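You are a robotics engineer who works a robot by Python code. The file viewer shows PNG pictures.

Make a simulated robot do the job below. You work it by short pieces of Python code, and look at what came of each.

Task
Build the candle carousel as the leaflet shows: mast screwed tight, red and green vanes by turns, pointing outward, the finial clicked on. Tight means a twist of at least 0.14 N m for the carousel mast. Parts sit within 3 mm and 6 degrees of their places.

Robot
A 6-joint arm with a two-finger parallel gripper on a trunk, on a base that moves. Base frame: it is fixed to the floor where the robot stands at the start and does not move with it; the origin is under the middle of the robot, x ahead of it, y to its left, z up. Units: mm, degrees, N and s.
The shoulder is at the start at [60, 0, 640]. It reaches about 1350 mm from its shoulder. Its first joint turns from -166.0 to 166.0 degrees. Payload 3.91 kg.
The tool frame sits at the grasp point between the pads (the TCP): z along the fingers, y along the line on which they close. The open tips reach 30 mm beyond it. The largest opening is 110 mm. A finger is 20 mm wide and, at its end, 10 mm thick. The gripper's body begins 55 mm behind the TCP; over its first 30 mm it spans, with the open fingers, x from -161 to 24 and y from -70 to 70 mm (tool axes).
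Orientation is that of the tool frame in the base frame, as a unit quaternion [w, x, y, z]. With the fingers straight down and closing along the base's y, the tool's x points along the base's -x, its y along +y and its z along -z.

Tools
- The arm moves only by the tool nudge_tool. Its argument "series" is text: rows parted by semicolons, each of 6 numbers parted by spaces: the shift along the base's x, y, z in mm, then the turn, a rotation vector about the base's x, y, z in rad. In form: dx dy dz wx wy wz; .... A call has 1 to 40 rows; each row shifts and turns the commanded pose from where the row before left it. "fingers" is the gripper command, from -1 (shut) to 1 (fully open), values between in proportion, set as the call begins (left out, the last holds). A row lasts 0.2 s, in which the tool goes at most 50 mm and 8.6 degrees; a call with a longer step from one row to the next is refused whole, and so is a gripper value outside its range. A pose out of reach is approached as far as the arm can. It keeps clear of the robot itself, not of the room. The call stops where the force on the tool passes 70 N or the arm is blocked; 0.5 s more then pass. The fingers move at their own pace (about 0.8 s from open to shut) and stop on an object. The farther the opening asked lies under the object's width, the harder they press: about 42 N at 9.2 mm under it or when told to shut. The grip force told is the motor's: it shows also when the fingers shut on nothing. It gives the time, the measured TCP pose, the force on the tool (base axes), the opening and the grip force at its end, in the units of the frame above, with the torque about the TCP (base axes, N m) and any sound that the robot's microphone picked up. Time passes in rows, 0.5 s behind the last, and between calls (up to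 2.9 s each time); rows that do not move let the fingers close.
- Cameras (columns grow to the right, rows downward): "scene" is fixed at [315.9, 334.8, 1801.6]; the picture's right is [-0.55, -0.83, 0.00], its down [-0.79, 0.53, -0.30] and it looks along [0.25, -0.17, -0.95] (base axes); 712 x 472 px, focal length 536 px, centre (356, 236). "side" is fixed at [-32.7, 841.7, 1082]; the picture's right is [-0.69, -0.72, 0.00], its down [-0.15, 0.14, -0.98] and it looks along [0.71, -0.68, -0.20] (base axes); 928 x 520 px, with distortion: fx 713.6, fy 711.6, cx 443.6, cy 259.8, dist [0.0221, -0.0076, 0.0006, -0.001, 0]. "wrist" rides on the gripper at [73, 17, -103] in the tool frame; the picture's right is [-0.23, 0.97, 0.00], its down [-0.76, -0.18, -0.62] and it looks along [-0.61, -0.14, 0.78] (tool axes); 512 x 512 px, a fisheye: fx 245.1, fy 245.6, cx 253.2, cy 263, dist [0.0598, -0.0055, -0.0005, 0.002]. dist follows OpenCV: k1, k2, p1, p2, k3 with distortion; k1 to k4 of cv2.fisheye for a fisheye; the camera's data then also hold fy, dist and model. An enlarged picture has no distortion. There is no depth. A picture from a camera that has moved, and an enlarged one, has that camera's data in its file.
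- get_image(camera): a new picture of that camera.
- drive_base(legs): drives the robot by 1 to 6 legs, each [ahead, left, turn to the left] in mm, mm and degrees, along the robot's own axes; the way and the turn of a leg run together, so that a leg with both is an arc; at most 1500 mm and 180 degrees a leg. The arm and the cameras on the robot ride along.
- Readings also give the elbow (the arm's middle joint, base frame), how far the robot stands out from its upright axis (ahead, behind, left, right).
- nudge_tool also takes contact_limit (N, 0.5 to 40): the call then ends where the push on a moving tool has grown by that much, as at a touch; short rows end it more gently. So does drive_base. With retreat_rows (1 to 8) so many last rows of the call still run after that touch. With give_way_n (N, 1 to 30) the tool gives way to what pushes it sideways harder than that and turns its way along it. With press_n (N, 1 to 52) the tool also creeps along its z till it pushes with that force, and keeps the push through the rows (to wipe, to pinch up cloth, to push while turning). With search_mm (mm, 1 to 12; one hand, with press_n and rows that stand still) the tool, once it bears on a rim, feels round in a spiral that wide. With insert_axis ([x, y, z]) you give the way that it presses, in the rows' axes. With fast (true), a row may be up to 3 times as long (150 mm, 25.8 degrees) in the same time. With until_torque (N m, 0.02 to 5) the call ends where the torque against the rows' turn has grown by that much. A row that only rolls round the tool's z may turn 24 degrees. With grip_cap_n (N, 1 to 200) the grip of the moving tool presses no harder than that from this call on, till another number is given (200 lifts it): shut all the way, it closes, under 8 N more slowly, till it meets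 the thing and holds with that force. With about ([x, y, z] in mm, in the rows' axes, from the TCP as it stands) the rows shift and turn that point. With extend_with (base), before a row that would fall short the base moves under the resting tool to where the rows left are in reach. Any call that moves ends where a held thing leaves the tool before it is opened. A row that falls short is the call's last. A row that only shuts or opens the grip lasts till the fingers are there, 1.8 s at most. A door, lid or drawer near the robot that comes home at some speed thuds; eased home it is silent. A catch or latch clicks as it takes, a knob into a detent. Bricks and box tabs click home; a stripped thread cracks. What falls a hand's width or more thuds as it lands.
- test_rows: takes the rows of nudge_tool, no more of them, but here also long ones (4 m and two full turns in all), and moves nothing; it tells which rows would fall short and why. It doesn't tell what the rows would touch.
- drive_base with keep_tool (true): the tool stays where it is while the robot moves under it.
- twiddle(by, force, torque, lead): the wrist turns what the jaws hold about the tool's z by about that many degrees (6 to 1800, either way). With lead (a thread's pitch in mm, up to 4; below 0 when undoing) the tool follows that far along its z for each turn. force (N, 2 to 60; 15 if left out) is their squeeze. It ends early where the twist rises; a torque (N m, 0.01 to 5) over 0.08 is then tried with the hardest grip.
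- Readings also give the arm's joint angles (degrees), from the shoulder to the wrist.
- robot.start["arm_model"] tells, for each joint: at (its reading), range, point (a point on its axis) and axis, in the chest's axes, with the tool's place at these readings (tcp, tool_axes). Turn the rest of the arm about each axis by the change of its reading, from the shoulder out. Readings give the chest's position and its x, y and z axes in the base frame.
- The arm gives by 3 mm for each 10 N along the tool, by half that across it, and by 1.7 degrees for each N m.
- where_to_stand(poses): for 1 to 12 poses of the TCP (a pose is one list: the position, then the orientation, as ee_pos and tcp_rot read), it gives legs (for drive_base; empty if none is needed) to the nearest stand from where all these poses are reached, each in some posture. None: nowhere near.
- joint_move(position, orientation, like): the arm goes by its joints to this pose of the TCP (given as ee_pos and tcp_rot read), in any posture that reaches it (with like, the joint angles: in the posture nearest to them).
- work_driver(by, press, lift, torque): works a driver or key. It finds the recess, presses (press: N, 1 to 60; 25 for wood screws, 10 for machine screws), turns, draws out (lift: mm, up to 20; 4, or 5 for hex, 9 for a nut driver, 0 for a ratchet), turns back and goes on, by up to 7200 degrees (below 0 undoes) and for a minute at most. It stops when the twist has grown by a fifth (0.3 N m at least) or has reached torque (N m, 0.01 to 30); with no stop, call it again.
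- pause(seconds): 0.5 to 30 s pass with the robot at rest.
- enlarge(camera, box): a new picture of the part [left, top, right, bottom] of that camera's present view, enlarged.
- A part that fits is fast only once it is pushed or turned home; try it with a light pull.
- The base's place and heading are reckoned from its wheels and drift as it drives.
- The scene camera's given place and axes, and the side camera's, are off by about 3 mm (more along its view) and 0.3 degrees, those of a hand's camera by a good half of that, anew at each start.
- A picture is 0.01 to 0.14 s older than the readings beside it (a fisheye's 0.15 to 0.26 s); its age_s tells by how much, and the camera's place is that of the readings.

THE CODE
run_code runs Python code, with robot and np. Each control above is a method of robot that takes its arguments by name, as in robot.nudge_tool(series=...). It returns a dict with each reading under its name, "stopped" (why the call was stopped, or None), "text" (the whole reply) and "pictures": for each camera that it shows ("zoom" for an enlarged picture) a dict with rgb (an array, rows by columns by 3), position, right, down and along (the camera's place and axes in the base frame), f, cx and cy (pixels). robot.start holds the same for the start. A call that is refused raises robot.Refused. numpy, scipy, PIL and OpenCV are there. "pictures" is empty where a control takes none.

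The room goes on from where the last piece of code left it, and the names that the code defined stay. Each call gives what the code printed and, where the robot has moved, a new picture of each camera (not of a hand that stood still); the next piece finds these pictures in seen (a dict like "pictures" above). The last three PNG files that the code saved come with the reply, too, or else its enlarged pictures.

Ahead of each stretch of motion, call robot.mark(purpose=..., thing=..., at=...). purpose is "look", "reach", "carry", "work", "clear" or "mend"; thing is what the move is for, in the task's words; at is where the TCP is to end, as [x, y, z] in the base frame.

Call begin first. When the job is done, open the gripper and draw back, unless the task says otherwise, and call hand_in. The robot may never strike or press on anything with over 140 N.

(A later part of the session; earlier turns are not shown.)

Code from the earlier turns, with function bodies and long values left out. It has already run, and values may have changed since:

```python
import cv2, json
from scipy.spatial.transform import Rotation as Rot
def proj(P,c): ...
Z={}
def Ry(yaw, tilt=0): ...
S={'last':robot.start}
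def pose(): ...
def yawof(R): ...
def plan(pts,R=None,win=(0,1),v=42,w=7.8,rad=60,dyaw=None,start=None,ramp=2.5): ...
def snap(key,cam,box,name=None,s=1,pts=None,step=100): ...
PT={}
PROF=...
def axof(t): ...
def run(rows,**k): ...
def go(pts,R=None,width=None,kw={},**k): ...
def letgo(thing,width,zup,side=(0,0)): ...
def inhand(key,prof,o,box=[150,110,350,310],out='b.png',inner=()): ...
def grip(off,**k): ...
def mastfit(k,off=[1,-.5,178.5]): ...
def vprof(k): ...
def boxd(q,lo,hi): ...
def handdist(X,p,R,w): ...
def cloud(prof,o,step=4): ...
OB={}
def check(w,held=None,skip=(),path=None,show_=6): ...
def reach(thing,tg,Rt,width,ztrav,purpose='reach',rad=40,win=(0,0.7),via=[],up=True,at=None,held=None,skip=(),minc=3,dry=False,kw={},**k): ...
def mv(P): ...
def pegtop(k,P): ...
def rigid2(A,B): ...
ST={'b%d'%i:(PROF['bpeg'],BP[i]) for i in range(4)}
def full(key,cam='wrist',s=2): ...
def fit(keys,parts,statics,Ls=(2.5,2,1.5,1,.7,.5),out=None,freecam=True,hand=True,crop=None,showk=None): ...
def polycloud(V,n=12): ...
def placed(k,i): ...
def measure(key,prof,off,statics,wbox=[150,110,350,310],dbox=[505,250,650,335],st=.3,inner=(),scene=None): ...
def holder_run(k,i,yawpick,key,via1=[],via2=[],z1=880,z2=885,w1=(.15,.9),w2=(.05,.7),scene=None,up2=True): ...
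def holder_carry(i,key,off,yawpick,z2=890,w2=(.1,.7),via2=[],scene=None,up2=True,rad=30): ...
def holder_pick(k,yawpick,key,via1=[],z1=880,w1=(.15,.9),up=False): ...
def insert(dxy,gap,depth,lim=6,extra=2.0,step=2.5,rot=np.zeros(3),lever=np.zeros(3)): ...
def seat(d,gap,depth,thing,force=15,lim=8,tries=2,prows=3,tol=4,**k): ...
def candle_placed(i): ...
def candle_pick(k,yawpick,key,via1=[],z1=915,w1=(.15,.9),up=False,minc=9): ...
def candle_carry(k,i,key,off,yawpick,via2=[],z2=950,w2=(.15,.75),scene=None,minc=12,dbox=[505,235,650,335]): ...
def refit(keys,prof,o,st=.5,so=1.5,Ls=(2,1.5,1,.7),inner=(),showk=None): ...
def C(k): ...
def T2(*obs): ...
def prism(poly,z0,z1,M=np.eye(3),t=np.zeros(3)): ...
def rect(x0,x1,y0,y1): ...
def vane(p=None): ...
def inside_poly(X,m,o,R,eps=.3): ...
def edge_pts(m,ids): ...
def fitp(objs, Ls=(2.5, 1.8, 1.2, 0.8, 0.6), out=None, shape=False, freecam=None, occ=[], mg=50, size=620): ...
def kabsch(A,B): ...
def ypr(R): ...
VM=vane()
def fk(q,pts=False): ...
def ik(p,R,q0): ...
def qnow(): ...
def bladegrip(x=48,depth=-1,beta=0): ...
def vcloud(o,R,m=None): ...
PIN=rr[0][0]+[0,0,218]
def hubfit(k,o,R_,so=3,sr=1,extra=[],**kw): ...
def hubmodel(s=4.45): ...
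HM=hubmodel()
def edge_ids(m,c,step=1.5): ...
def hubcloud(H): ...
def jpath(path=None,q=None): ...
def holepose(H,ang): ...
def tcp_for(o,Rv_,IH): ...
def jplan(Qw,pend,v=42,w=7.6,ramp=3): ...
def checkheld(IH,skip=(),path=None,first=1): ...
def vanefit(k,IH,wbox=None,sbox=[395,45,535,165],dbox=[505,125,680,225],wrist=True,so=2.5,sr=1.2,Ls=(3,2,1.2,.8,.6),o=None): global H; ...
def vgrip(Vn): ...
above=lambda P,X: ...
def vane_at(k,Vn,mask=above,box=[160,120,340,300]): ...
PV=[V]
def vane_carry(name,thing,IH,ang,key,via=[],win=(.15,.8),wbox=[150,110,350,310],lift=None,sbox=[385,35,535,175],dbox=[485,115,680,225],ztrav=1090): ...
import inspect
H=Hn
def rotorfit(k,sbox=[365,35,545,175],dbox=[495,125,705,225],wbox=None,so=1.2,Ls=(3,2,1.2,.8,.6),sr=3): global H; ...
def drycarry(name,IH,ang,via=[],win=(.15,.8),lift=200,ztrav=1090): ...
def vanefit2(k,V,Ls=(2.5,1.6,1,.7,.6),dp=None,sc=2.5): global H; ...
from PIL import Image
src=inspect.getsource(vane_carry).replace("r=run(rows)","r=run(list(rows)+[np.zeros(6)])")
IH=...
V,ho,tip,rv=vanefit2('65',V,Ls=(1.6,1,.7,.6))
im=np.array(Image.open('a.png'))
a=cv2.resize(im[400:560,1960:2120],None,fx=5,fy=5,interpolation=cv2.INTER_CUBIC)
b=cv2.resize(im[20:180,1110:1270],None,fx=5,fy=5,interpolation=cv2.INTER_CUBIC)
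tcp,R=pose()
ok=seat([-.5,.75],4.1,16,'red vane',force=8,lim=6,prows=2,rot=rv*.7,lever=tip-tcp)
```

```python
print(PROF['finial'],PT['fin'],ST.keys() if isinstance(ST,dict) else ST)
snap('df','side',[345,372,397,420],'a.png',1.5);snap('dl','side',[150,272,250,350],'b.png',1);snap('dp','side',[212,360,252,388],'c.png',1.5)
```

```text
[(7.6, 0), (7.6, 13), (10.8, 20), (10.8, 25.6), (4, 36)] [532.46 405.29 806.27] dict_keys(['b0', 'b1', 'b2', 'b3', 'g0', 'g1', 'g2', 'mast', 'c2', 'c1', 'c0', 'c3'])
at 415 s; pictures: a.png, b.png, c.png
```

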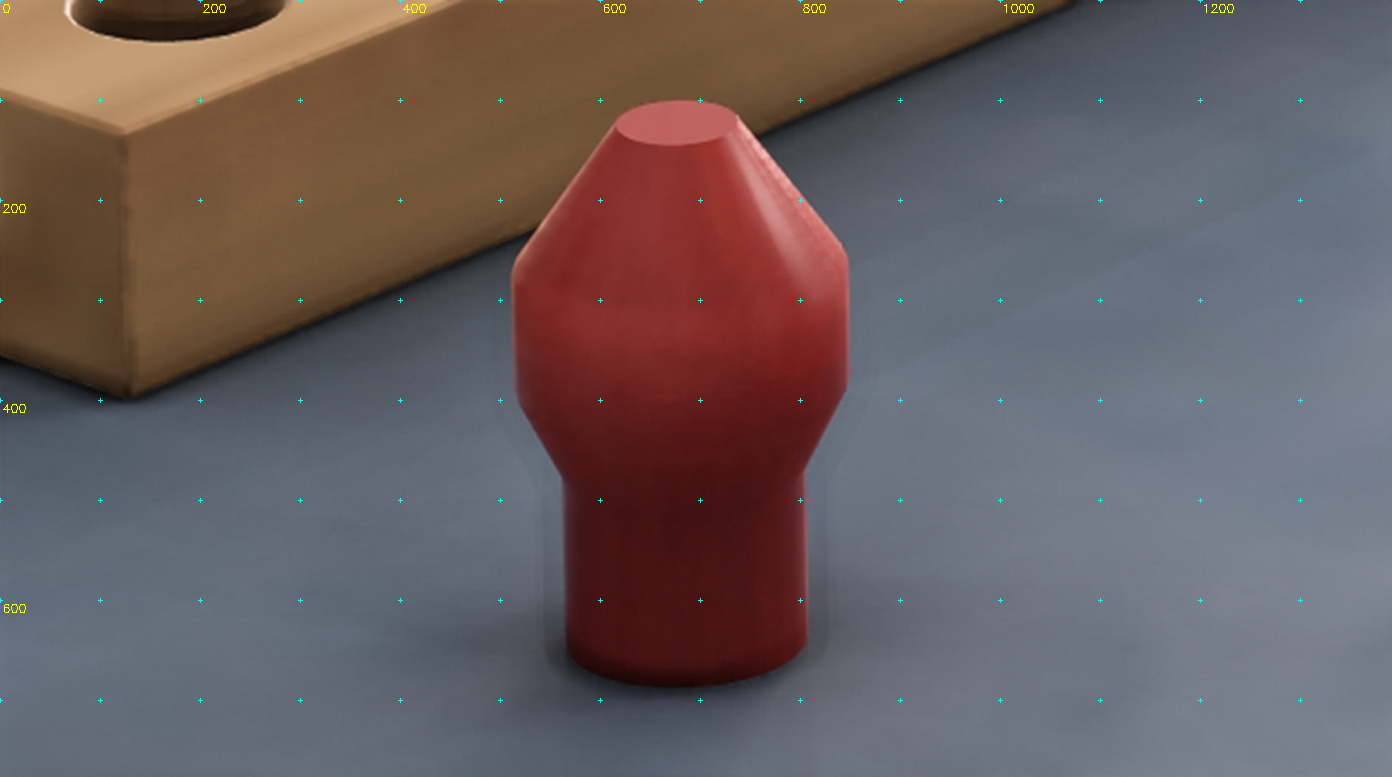

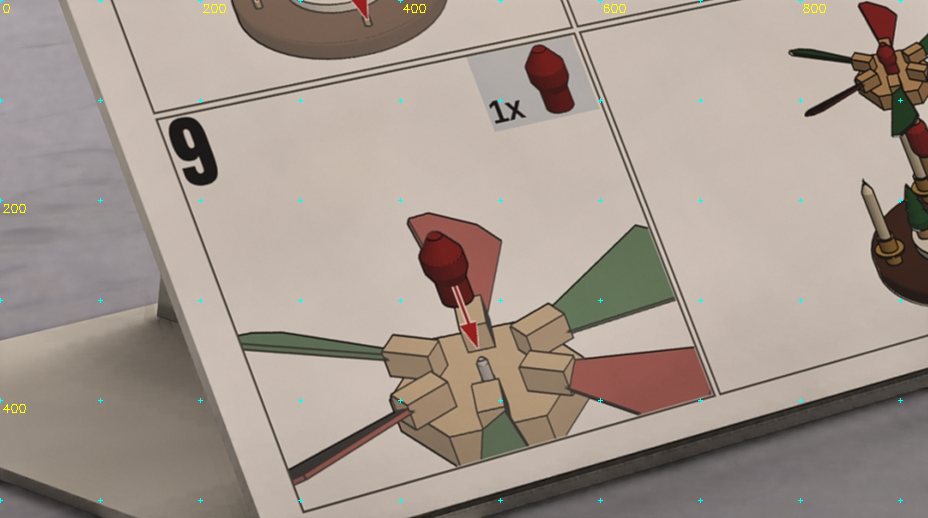

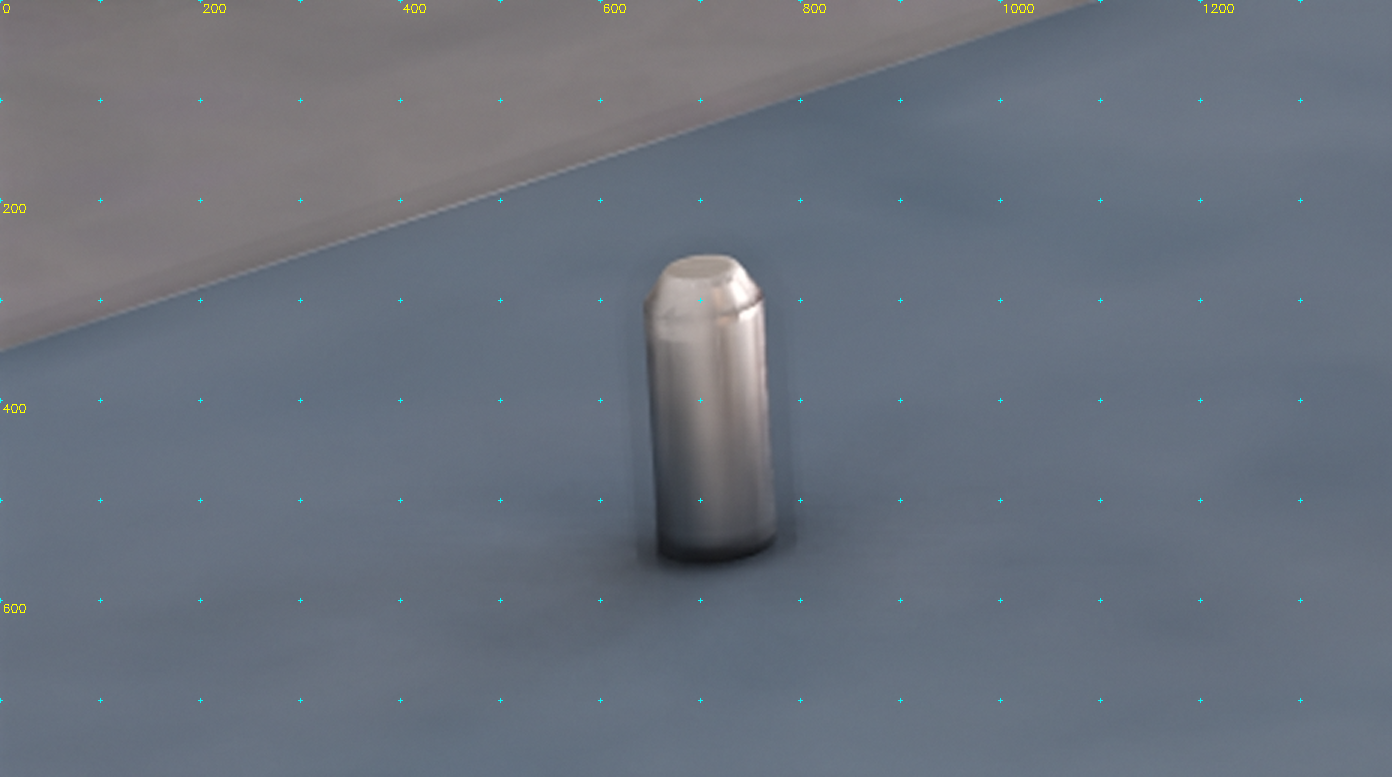

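```python
r=letgo('red vane',22,1080)
ho,hR=holepose(H,155);Vn=(ho+[0,0,.7],Rot.from_euler('ZY',[ypr(hR)[0],2.8],degrees=True));PV.append(Vn);OB['P5']=vcloud(*Vn)
PROF['finial']=[(7.6,0),(7.6,12),(10.8,18),(10.8,26),(4,36)]
snap('sf','scene',[241,307,281,347],None,1);snap('df','side',[345,372,397,420],None,1)
dpc,res_=fit(['sf','df'],[dict(prof=PROF['finial'],o=np.array([532.3,405.4,770.3]),so=2,st=.05)],[],freecam=False,out='c.png',hand=False);FO=res_[0][0];print(FO)
tg=FO+[0,0,45]
r=reach('finial',tg+[0,0,1],Ry(65),42,1085,skip=('fin','table','mat'),win=(0.05,.75),at=tg,dyaw=65-yawof(pose()[1]))
off=inhand('w66','finial',FO)
rotorfit('66',sbox=[365,25,545,195],dbox=[480,125,690,225])
```

```text
t 416.8 pos [591.8, -61.0, 1079.0] yaw 155.3 z-axis [0.019, 0.002, -1.0] F [0.8, -0.4, -0.8] T [-0.02, -0.01, 0.0] w 22.1 gf 0.0 stop None
    joints allow a turn about the tool's z of: [330.0, -10.0]
    meas-cmd [ 0.7  0.9 -1. ]
[533.41 404.07 770.1 ]
clearance: crack/finger 26@20, P2/finger 37@3, P5/finger 37@1, P0/finger 38@0, P3/finger 50@0, P1/finger 51@0 rows 21
t 421.3 pos [533.6, 403.2, 814.3] yaw 64.8 z-axis [-0.002, -0.001, -1.0] F [-0.3, 1.3, -0.3] T [-0.01, 0.05, -0.01] w 41.7 gf 0.2 stop None
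    joints allow a turn about the tool's z of: [190.0, -140.0]
    meas-cmd [ 0.19 -0.87 -0.8 ]
part [532.33 402.32 767.47] in tool [ 1.26  0.73 46.83]
hub [626.37 -76.42 980.73] [-24.7  -0.1   0. ]
0 [601.09 -95.89 998.55] [-145.2    2.     1.1] rel [-0.14  1.32 -0.14] [-0.5  1.9  1. ]
1 [ 629.61 -108.92  999.77] [-84.3   2.6  -0.3] rel [0.67 0.27 1.03] [ 0.4  2.6 -0.4]
2 [623.38 -44.51 999.65] [95.1  2.7  0. ] rel [ 0.05 -0.    0.94] [-0.1  2.7  0.2]
3 [652.55 -57.6  999.75] [35.2  2.8  0.3] rel [0.27 0.21 0.98] [-0.1  2.8  0.3]
4 [656.41 -90.33 999.12] [-24.8   2.5   0.4] rel [ 1.14 -0.07  0.32] [-0.1  2.6  0.4]
5 [596.86 -62.93 999.51] [155.2   2.7   0.6] rel [0.41 0.07 0.84] [-0.1  2.6  0.6]
at 421 s; pictures: scene, wrist, side, c.png, b.png, a.png
```

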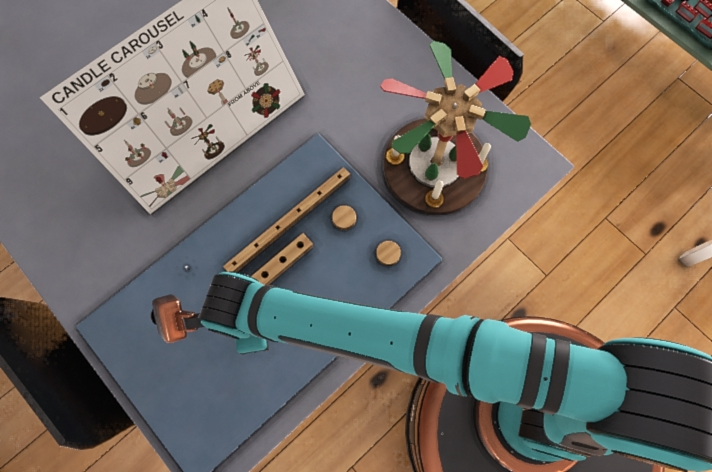

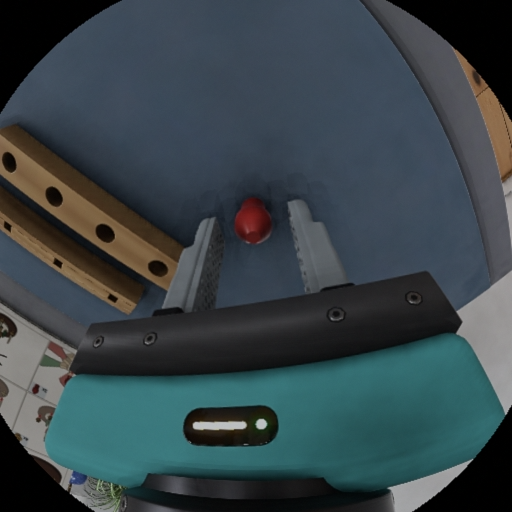

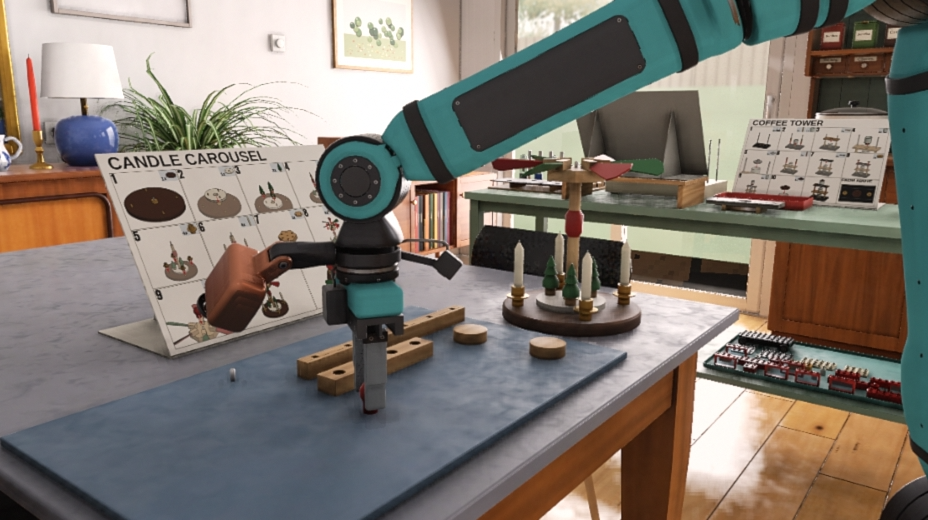

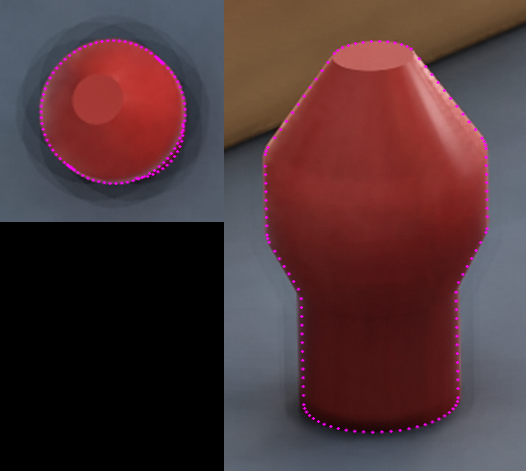

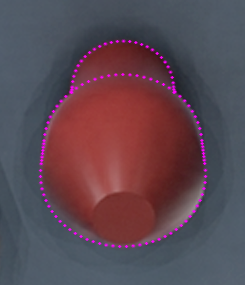

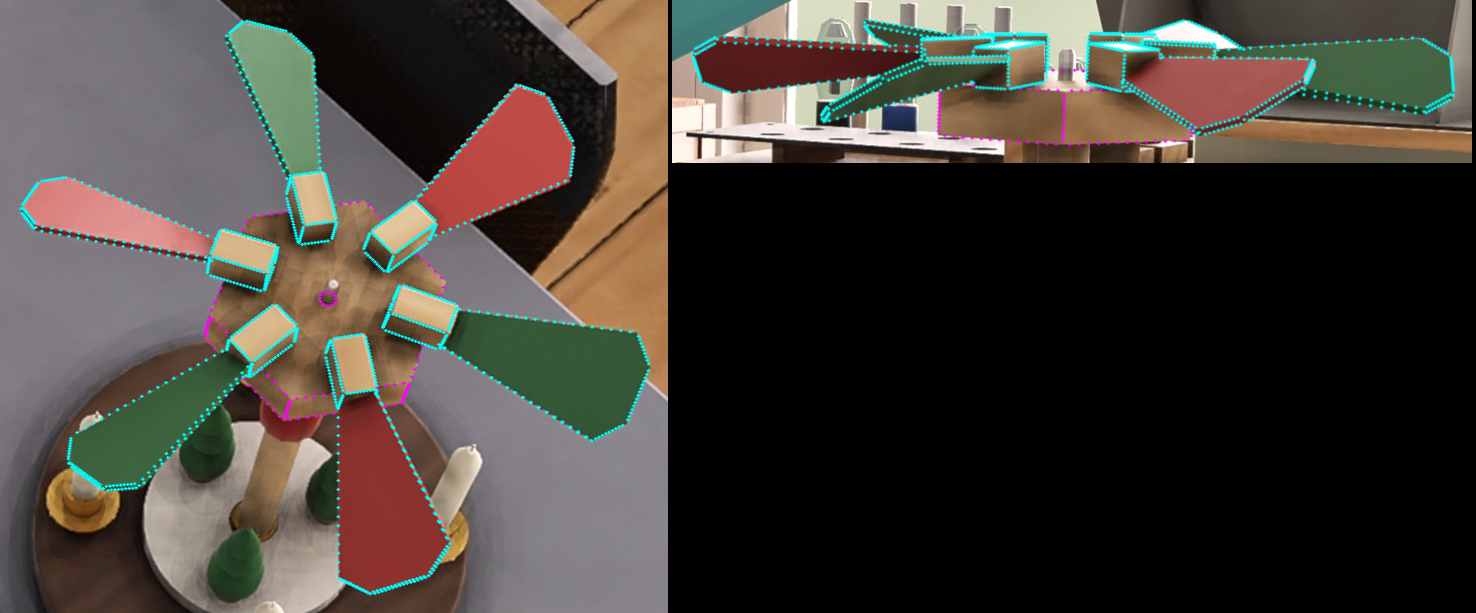

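```python
snap('df','side',[340,365,404,420],None,1.3)
tcp,R=pose();c=C('df');im=Z['df']['rgb'].copy()
for s_ in (1,-1):
  for dz,col in ((0,(0,255,0)),(2,(255,255,0))):
    for yy in (21,31):
        P=np.array([tcp+R.apply([x,s_*yy,30])+[0,0,dz] for x in np.linspace(-10,10,21)])
        for u in proj(P,c):cv2.circle(im,(int(u[0]),int(u[1])),1,col,-1)
Image.fromarray(im).save('z1.png')
```

```text
at 421 s; pictures: z1.png
```

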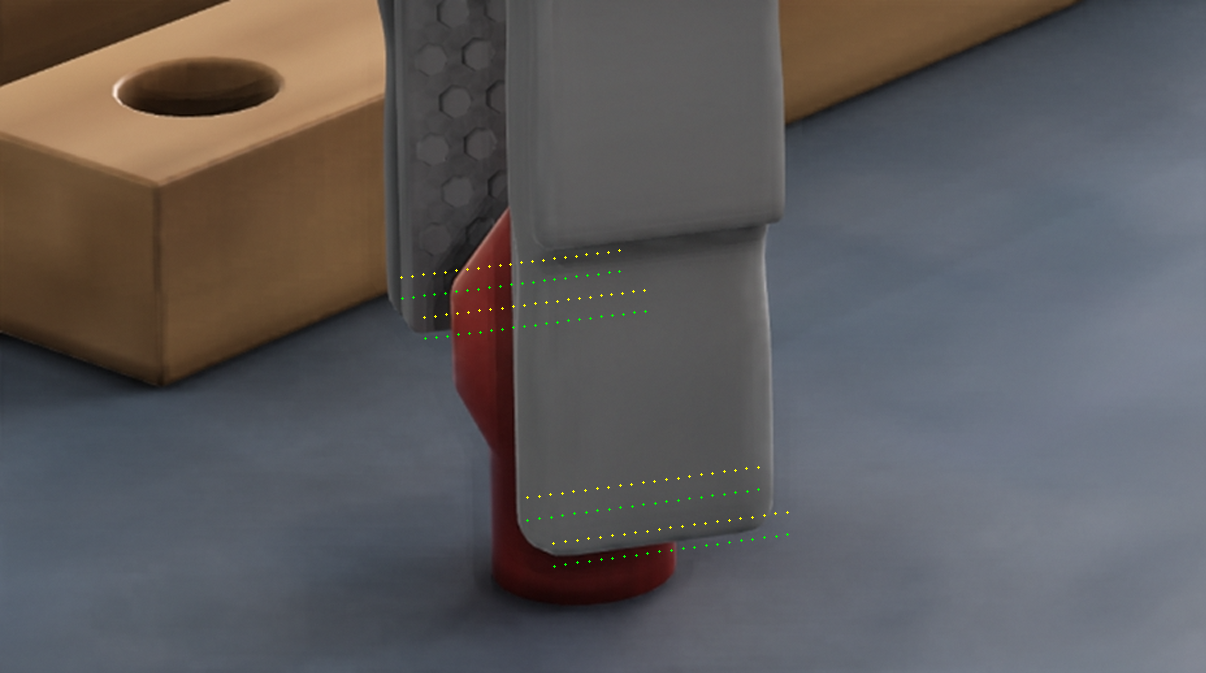

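```python
tcp,R=pose()
r=run([np.r_[R.apply([1.0,.6,.3]),0,0,0],np.zeros(6)],fingers=-1);assert 18<r['width']<23
del OB['fin']
off=inhand('w67','finial',pose()[0]+R.apply([.3,0,45]))
print(PIN)
hov=np.array([626.4,-76.5,1009.2+7+45])-R.apply([off[0],0,0]);c=S['cmd']
rows=plan([[c[0],c[1],1060],[hov[0],hov[1],1100],hov],Ry(65),start=(c.copy(),R),rad=45,win=(.1,.8))
m=check(22,[(np.array([-11,-11,9.]),np.array([11,11,45.]))],('table','mat'),show_=10)
```

```text
t 423.1 pos [534.4, 401.8, 813.2] yaw 64.8 z-axis [-0.002, -0.001, -1.0] F [-0.1, 0.3, -1.0] T [0.03, 0.02, 0.02] w 20.5 gf 41.8 stop None
    joints allow a turn about the tool's z of: [190.0, -140.0]
    meas-cmd [ 1.88 -1.27 -1.61]
part [532.51 403.01 769.92] in tool [-0.36  2.18 43.28]
[ 626.38  -76.51 1009.  ]
clearance: mast/held 7@19, P0/held 11@19, P1/held 11@19, P2/held 12@19, P3/held 12@19, P5/held 16@19, P4/held 16@19, hub/held 18@19, P5/finger 18@19, P4/finger 19@19 rows 20
at 423 s; pictures: scene, wrist, side, b.png
```

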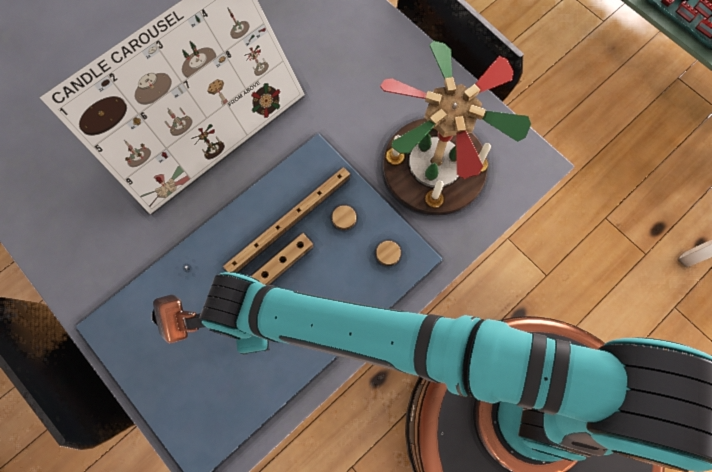

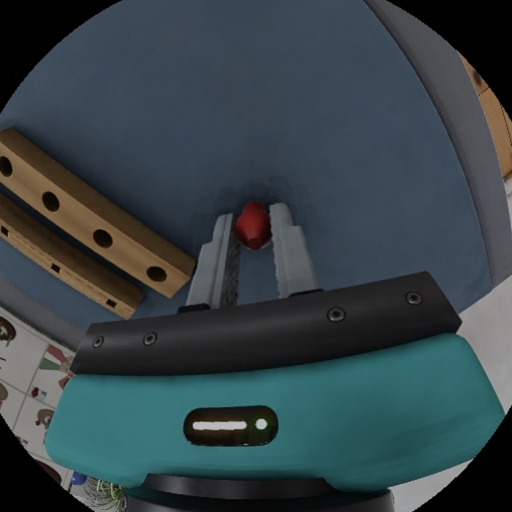

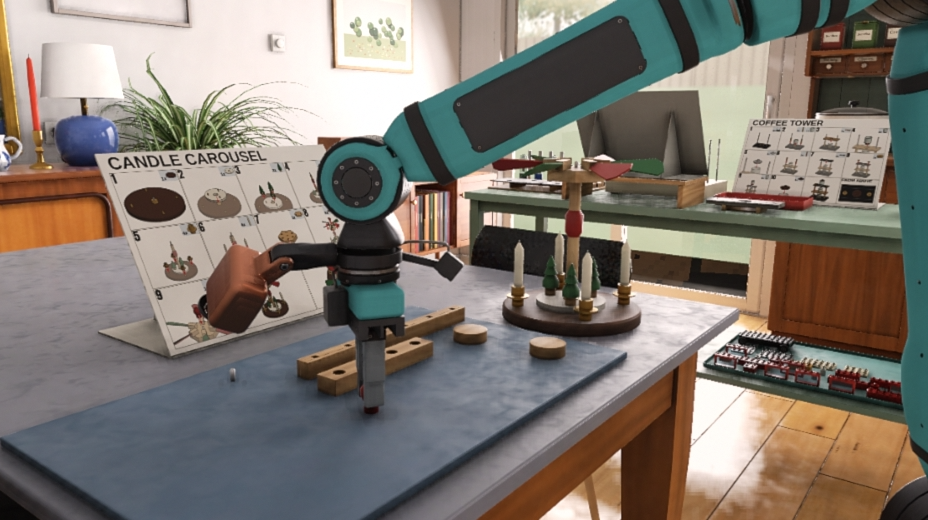

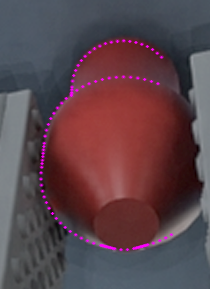

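```python
robot.mark(purpose='carry',thing='finial',at=[626.4,-76.5,1044.0])
r=run(list(rows)+[np.zeros(6)])
def finfit(k,o=None,new=True,Ls=(2.5,1.8,1.2,.8,.6)):
    global H
    if new:
        snap('s'+k,'scene',[420,65,495,140],None,1);snap('d'+k,'side',[545,130,605,190],None,1);snap('w'+k,'wrist',[150,90,350,290],None,2)
    keys=['d'+k,'w'+k];tcp,R=pose()
    Z['w'+k].pop('dp',None)
    O,dpc,_=fitp([dict(m=HM,o=H[0],R=H[1],keys=keys,so=.3,sr=np.array([.3,.3,1]))]+[dict(m=VM,o=v[0],R=v[1],keys=keys,so=.4,sr=.7) for v in PV],freecam=(2,.3),out='a.png',Ls=Ls,size=900,mg=20)
    H=O[0];print('cam',dpc,'hub',H[0],ypr(H[1]))
    return dpc
dpc=finfit('68')
snap('dz','side',[555,135,595,180],'b.png',1.3);snap('wz','wrist',[215,150,295,250],'c.png',1.6)
```

```text
t 428.2 pos [623.2, -75.8, 1060.9] yaw 64.9 z-axis [0.003, 0.002, -1.0] F [-0.1, -1.0, 0.3] T [-0.01, 0.01, 0.02] w 20.5 gf 41.9 stop None
    joints allow a turn about the tool's z of: [240.0, -100.0]
    meas-cmd [-3.05  1.03 -0.3 ]
cam [ 0.76  0.38  0.54 -0.01 -0.    0.03] hub [626.57 -76.7  980.62] [-25.   -0.    0.1]
at 428 s; pictures: scene, wrist, side, a.png, b.png, c.png
```

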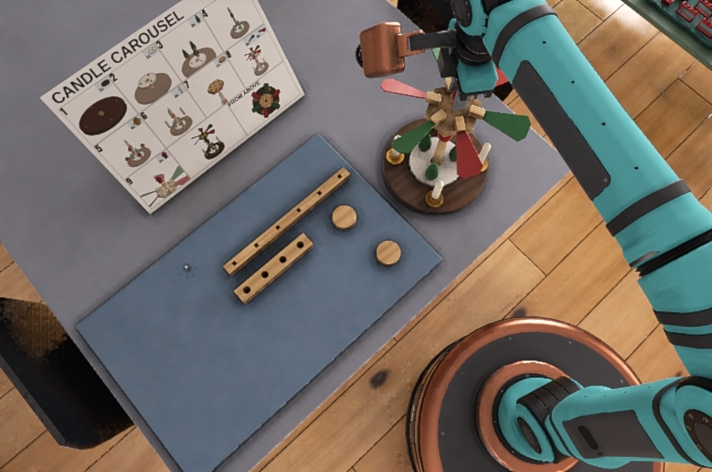

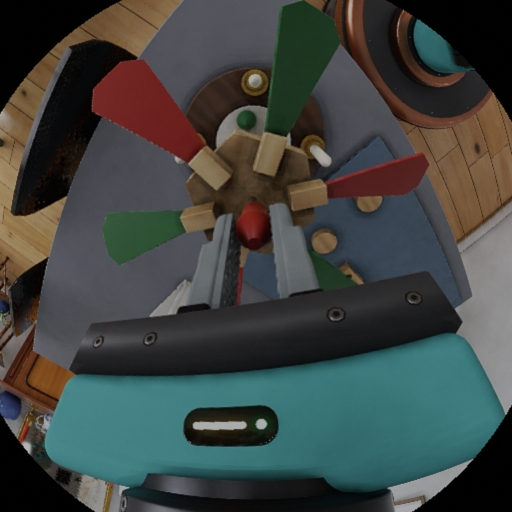

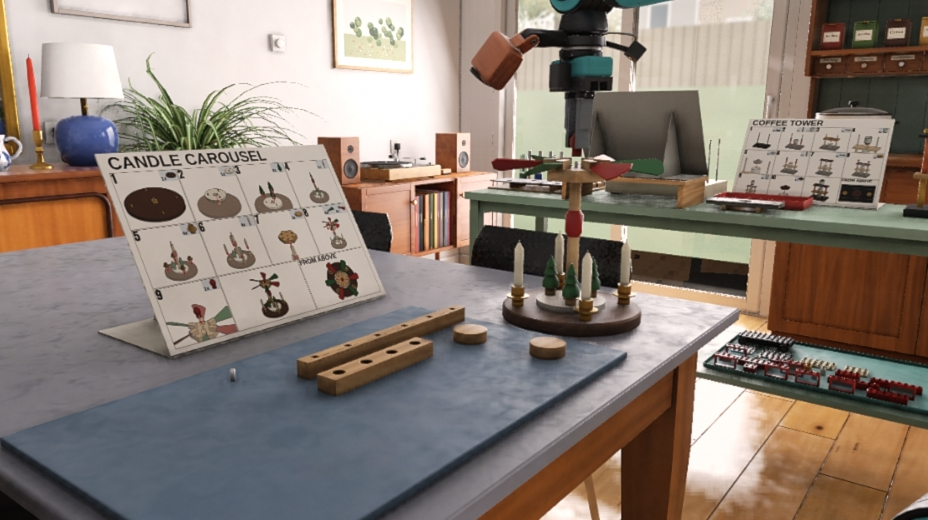

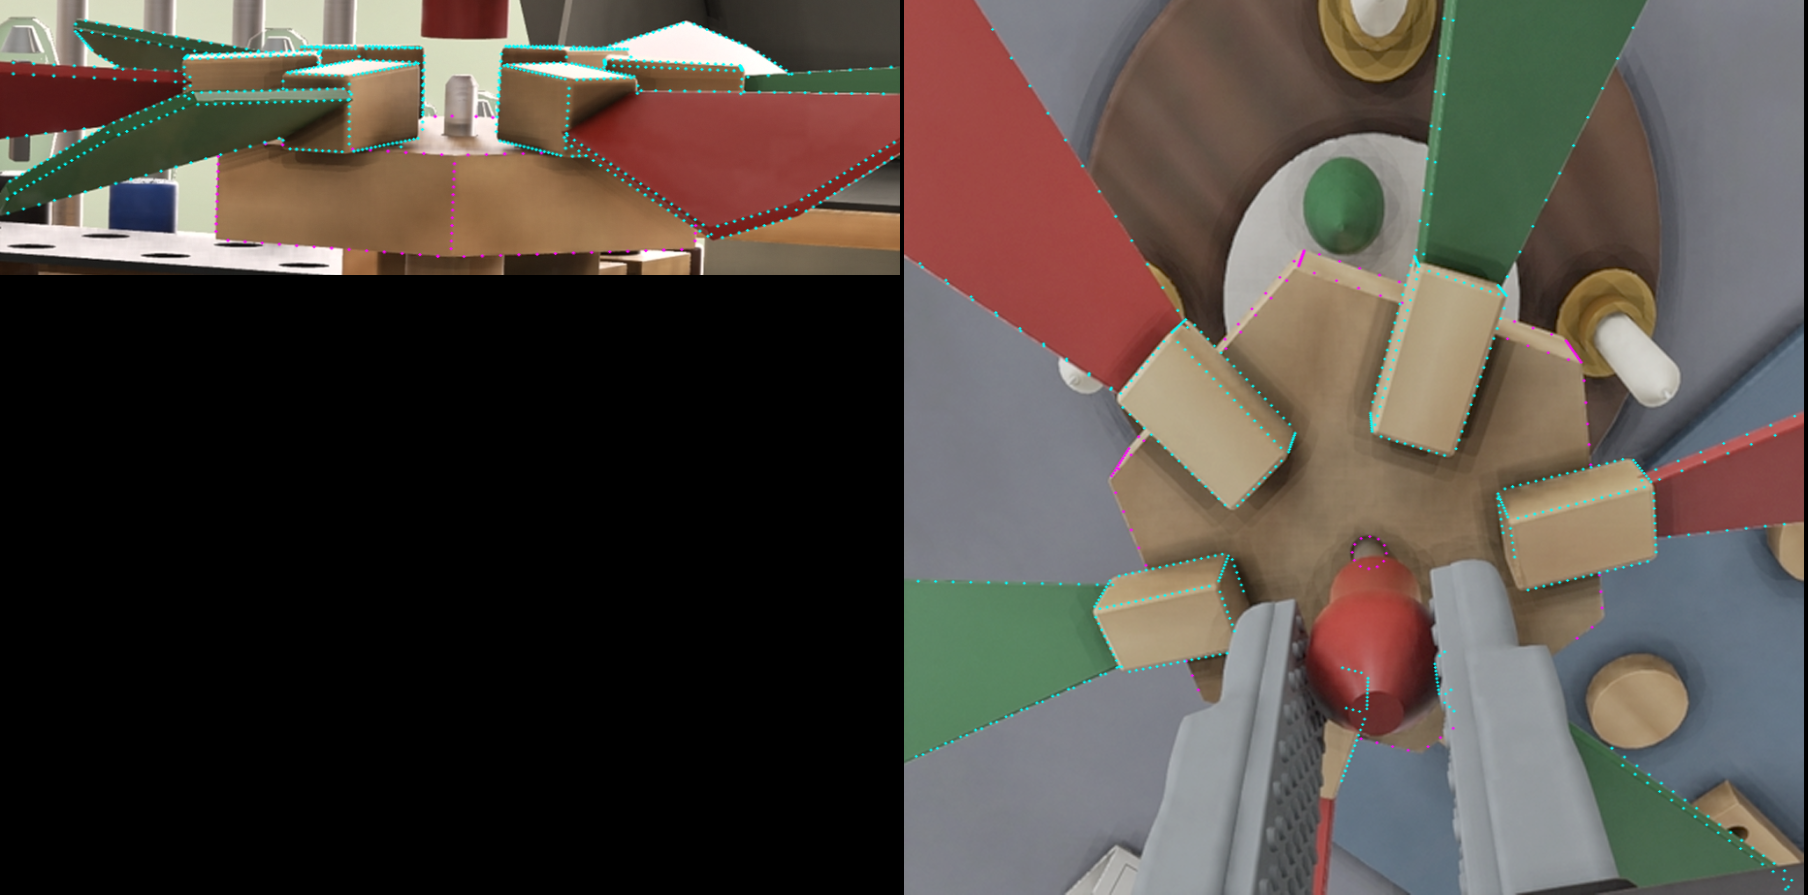

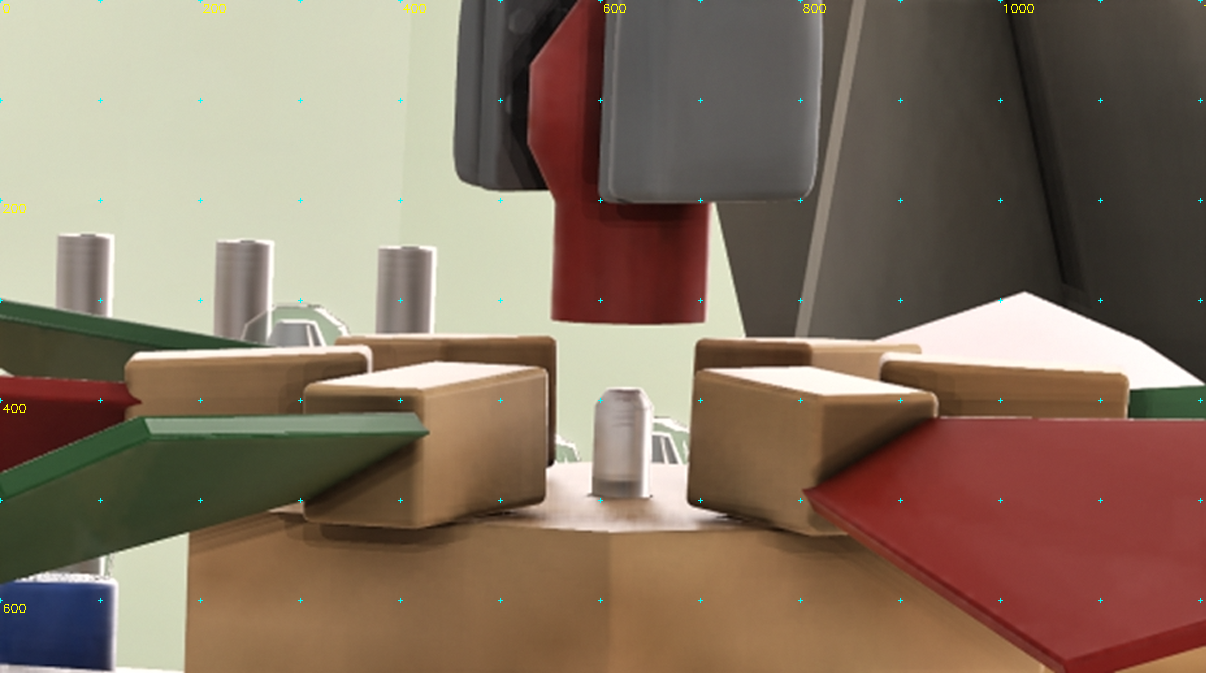

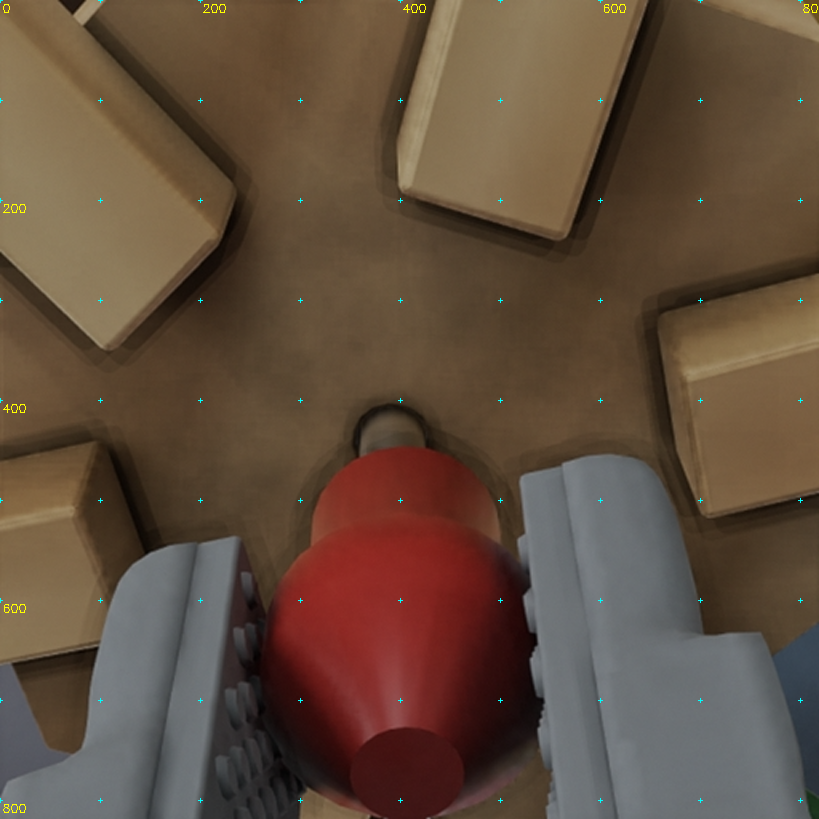

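```python
pinprof=[(2.9,0),(2.9,8.3),(1.9,10.5)]
tcp,R=pose()
snap('dz','side',[560,135,590,175],None,1);snap('wz','wrist',[225,180,285,255],None,1.2)
dpc2,res_=fit(['dz','wz'],[dict(prof=PROF['finial'],o=np.array([624.8,-75.5,1015.7]),so=2,st=1),dict(prof=pinprof,o=np.array([626.5,-76.6,998.6]),so=.6,st=.1)],[],freecam=True,out='a.png',crop=60,Ls=(2,1.4,1,.7,.5))
print(dpc2,res_,res_[1][0]-res_[0][0])
```

```text
[ 0.69  0.69  0.79  0.1  -0.15  0.01] [(array([ 625.81,  -75.65, 1016.6 ]), array([ 0.36, -0.09])), (array([626.46, -76.63, 998.46]), array([0., 0.]))] [  0.65  -0.98 -18.14]
at 428 s; pictures: a.png
```

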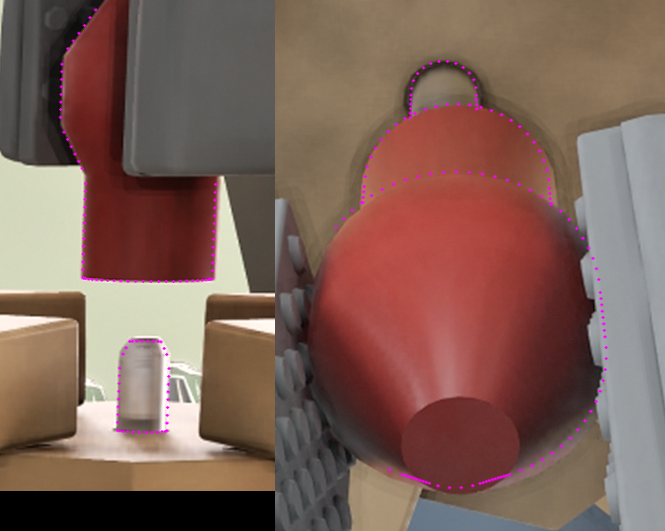

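```python
tcp=pose()[0];z0=tcp[2]
robot.mark(purpose='carry',thing='finial',at=(tcp+[.8,-.8,-17]).tolist())
r=insert([.8,-.8],7.3,9.5,lim=4,extra=0,step=2)
print('sank',z0-pose()[0][2]);print(r['text'])
snap('dz','side',[555,135,595,180],'b.png',1.3)
```

```text
t 430.2 pos [625.8, -76.9, 1051.9] yaw 64.9 z-axis [0.003, 0.002, -1.0] F [-0.2, -1.6, -1.4] T [-0.11, 0.02, -0.04] w 20.5 gf 41.8 stop stopped in row 8: the force on the tool changed by as much as was asked; the commanded pose now lies on the row's line, as far along as the tool got
    joints allow a turn about the tool's z of: [240.0, -100.0] | stopped in row 8: the force on the tool changed by as much as was asked; the commanded pose now lies on the row's line, as far along as the tool got
sank 9.0
t: 430.2
ee_pos: [625.8, -76.9, 1051.9]
tcp_rot: [0.002, -0.537, 0.844, 0.0]
force: [-0.2, -1.6, -1.4]
torque: [-0.11, 0.02, -0.04]
width: 20.5
gripper_force: 41.8
joint angles: [7.7, -2.7, 0.0, 95.0, 0.1, 87.3, -72.6]
elbow: [78.3, -1.2, 1231.6]
joints allow a turn about the tool's z of: [240.0, -100.0]
robot x, y, heading: [1.0, 1.9, 0.2]
stands out: [746.0, 305.0, 305.0, 305.0]
chest position: [61.1, -0.7, 638.9]
chest axes: [[1.0, -0.0001, -0.0029], [0.0001, 1.0, 0.0004], [0.0029, -0.0004, 1.0]]
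stopped in row 8: the force on the tool changed by as much as was asked; the commanded pose now lies on the row's line, as far along as the tool got
at 430 s; pictures: scene, wrist, side, b.png
```

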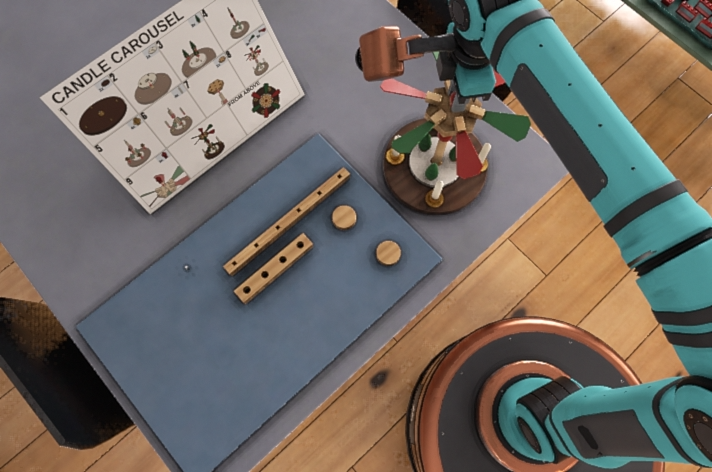

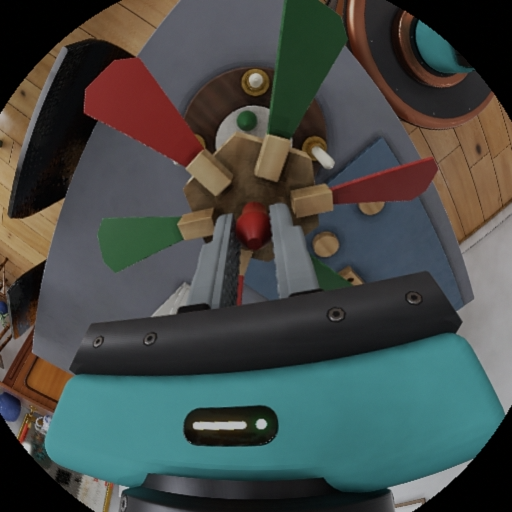

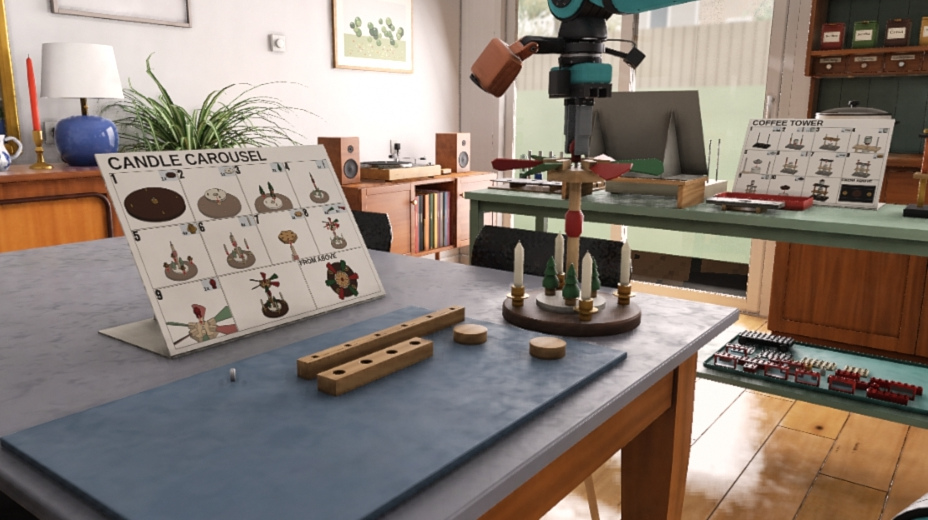

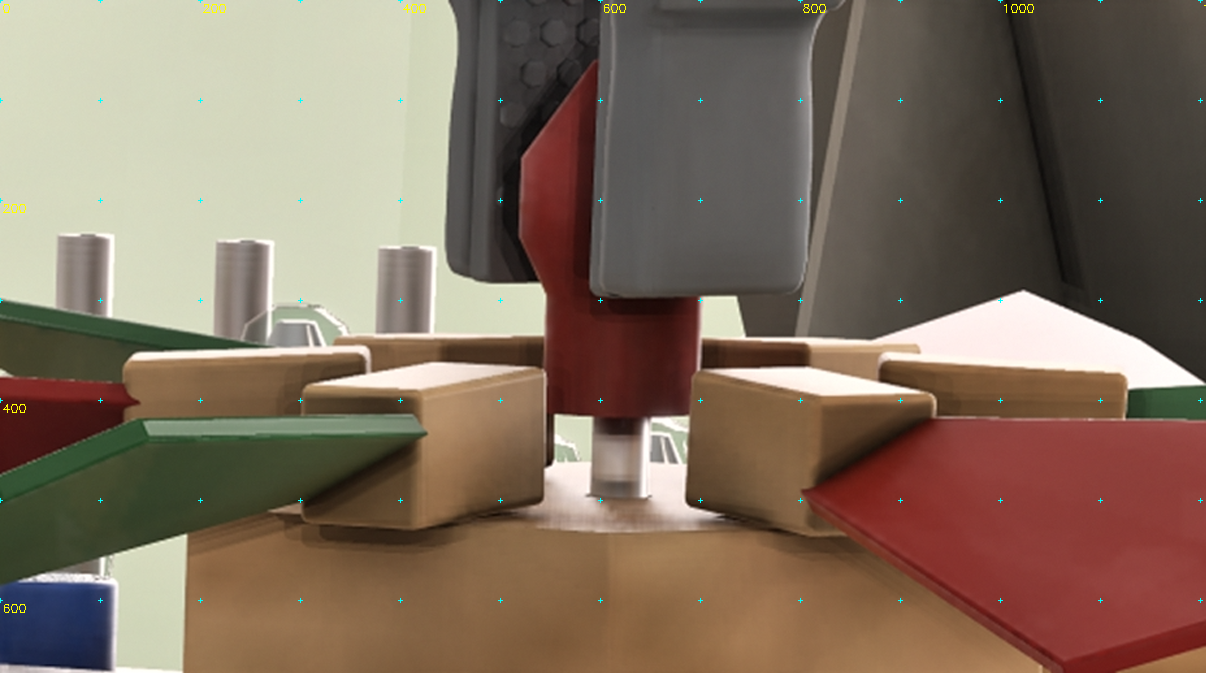

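```python
robot.mark(purpose='work',thing='finial',at=[626.0,-77.3,1043.6])
z1=pose()[0][2]
r=run([[-.1,-.6,0,0,0,0]]+[[0,0,-1.5,0,0,0]]*6,contact_limit=8)
print('sank',z1-pose()[0][2]);print([l for l in r['text'].split('\n') if 'sound' in l.lower() or 'click' in l.lower() or 'heard' in l.lower()])
snap('dz','side',[555,135,595,180],'b.png',1.3)
```

```text
t 432.0 pos [627.3, -77.1, 1043.2] yaw 64.9 z-axis [0.003, 0.002, -1.0] F [-0.6, -1.4, 3.6] T [-0.05, -0.01, 0.02] w 20.5 gf 41.9 stop None
    joints allow a turn about the tool's z of: [240.0, -100.0] | heard: snap
    meas-cmd [1.6 0.4 0.3]
sank 8.700000000000045
['heard: snap']
at 432 s; pictures: scene, wrist, side, b.png
```

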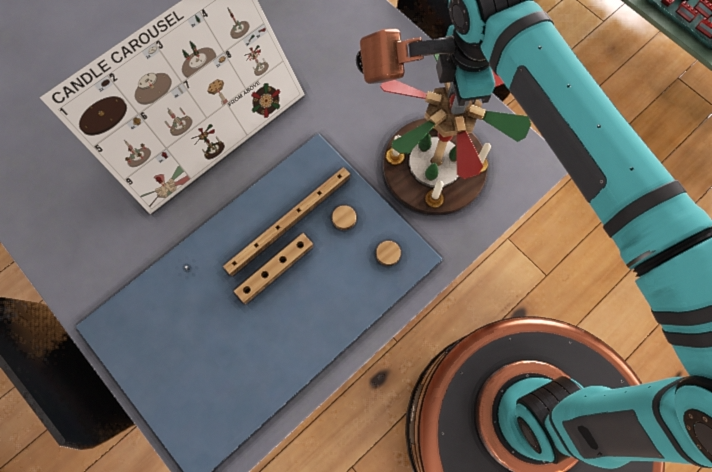

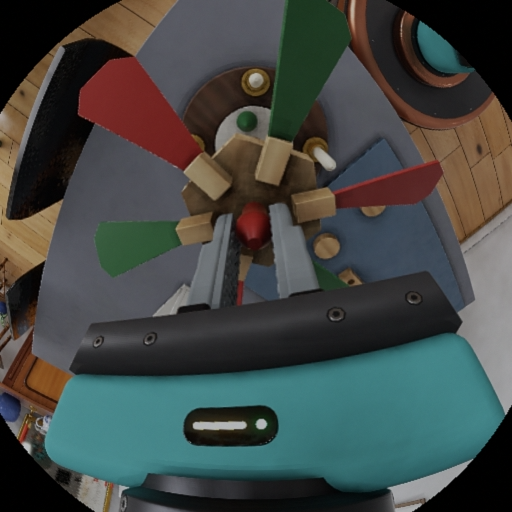

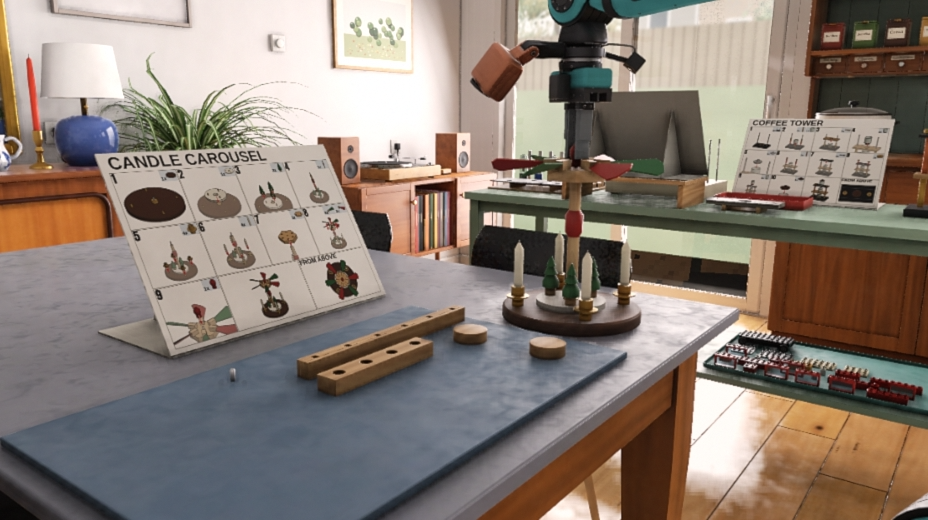

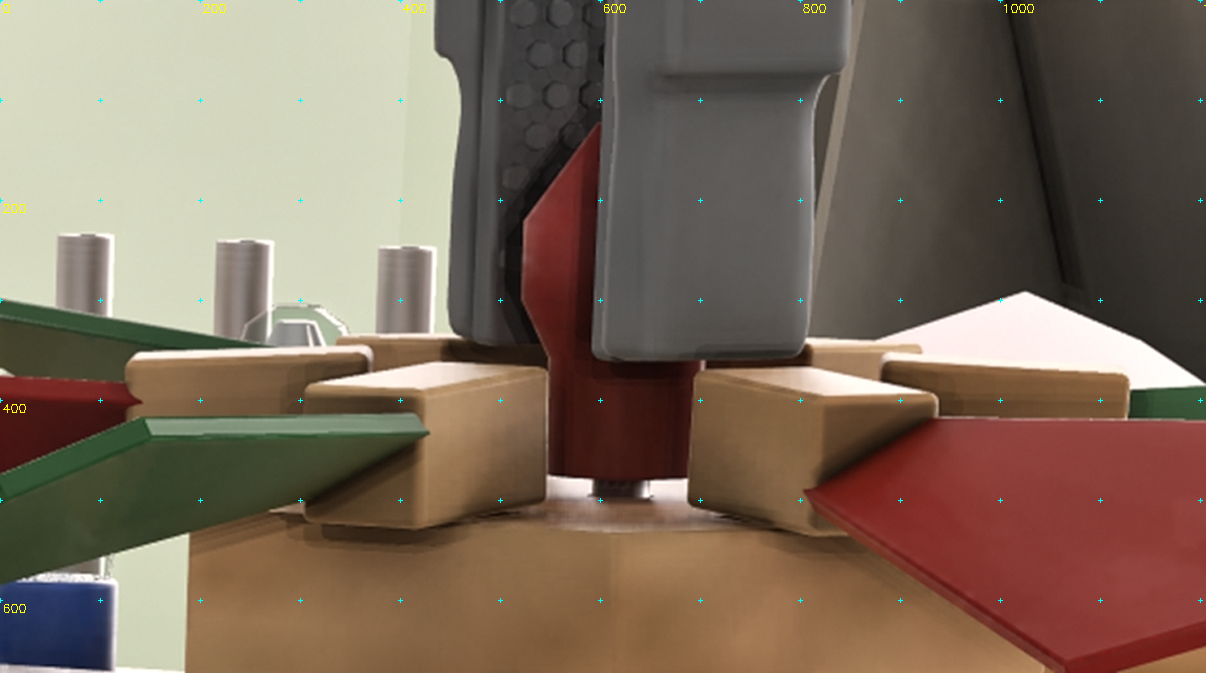

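```python
robot.mark(purpose='work',thing='finial',at=[627.0,-77.2,1043.0])
z1=pose()[0][2]
r=run([np.zeros(6)]*3,press_n=14)
print('sank',z1-pose()[0][2],S['cmd'])
snap('dz','side',[555,135,595,180],'b.png',1.3)
```

```text
t 432.7 pos [627.2, -77.1, 1043.2] yaw 64.9 z-axis [0.006, 0.002, -1.0] F [0.3, -1.8, 13.0] T [-0.01, 0.08, -0.01] w 20.5 gf 41.9 stop None
    mean force: [-0.15, -1.13, 9.52] | joints allow a turn about the tool's z of: [240.0, -100.0]
sank 0.0 [ 627.16  -76.83 1039.3 ]
at 433 s; pictures: scene, wrist, side, b.png
```

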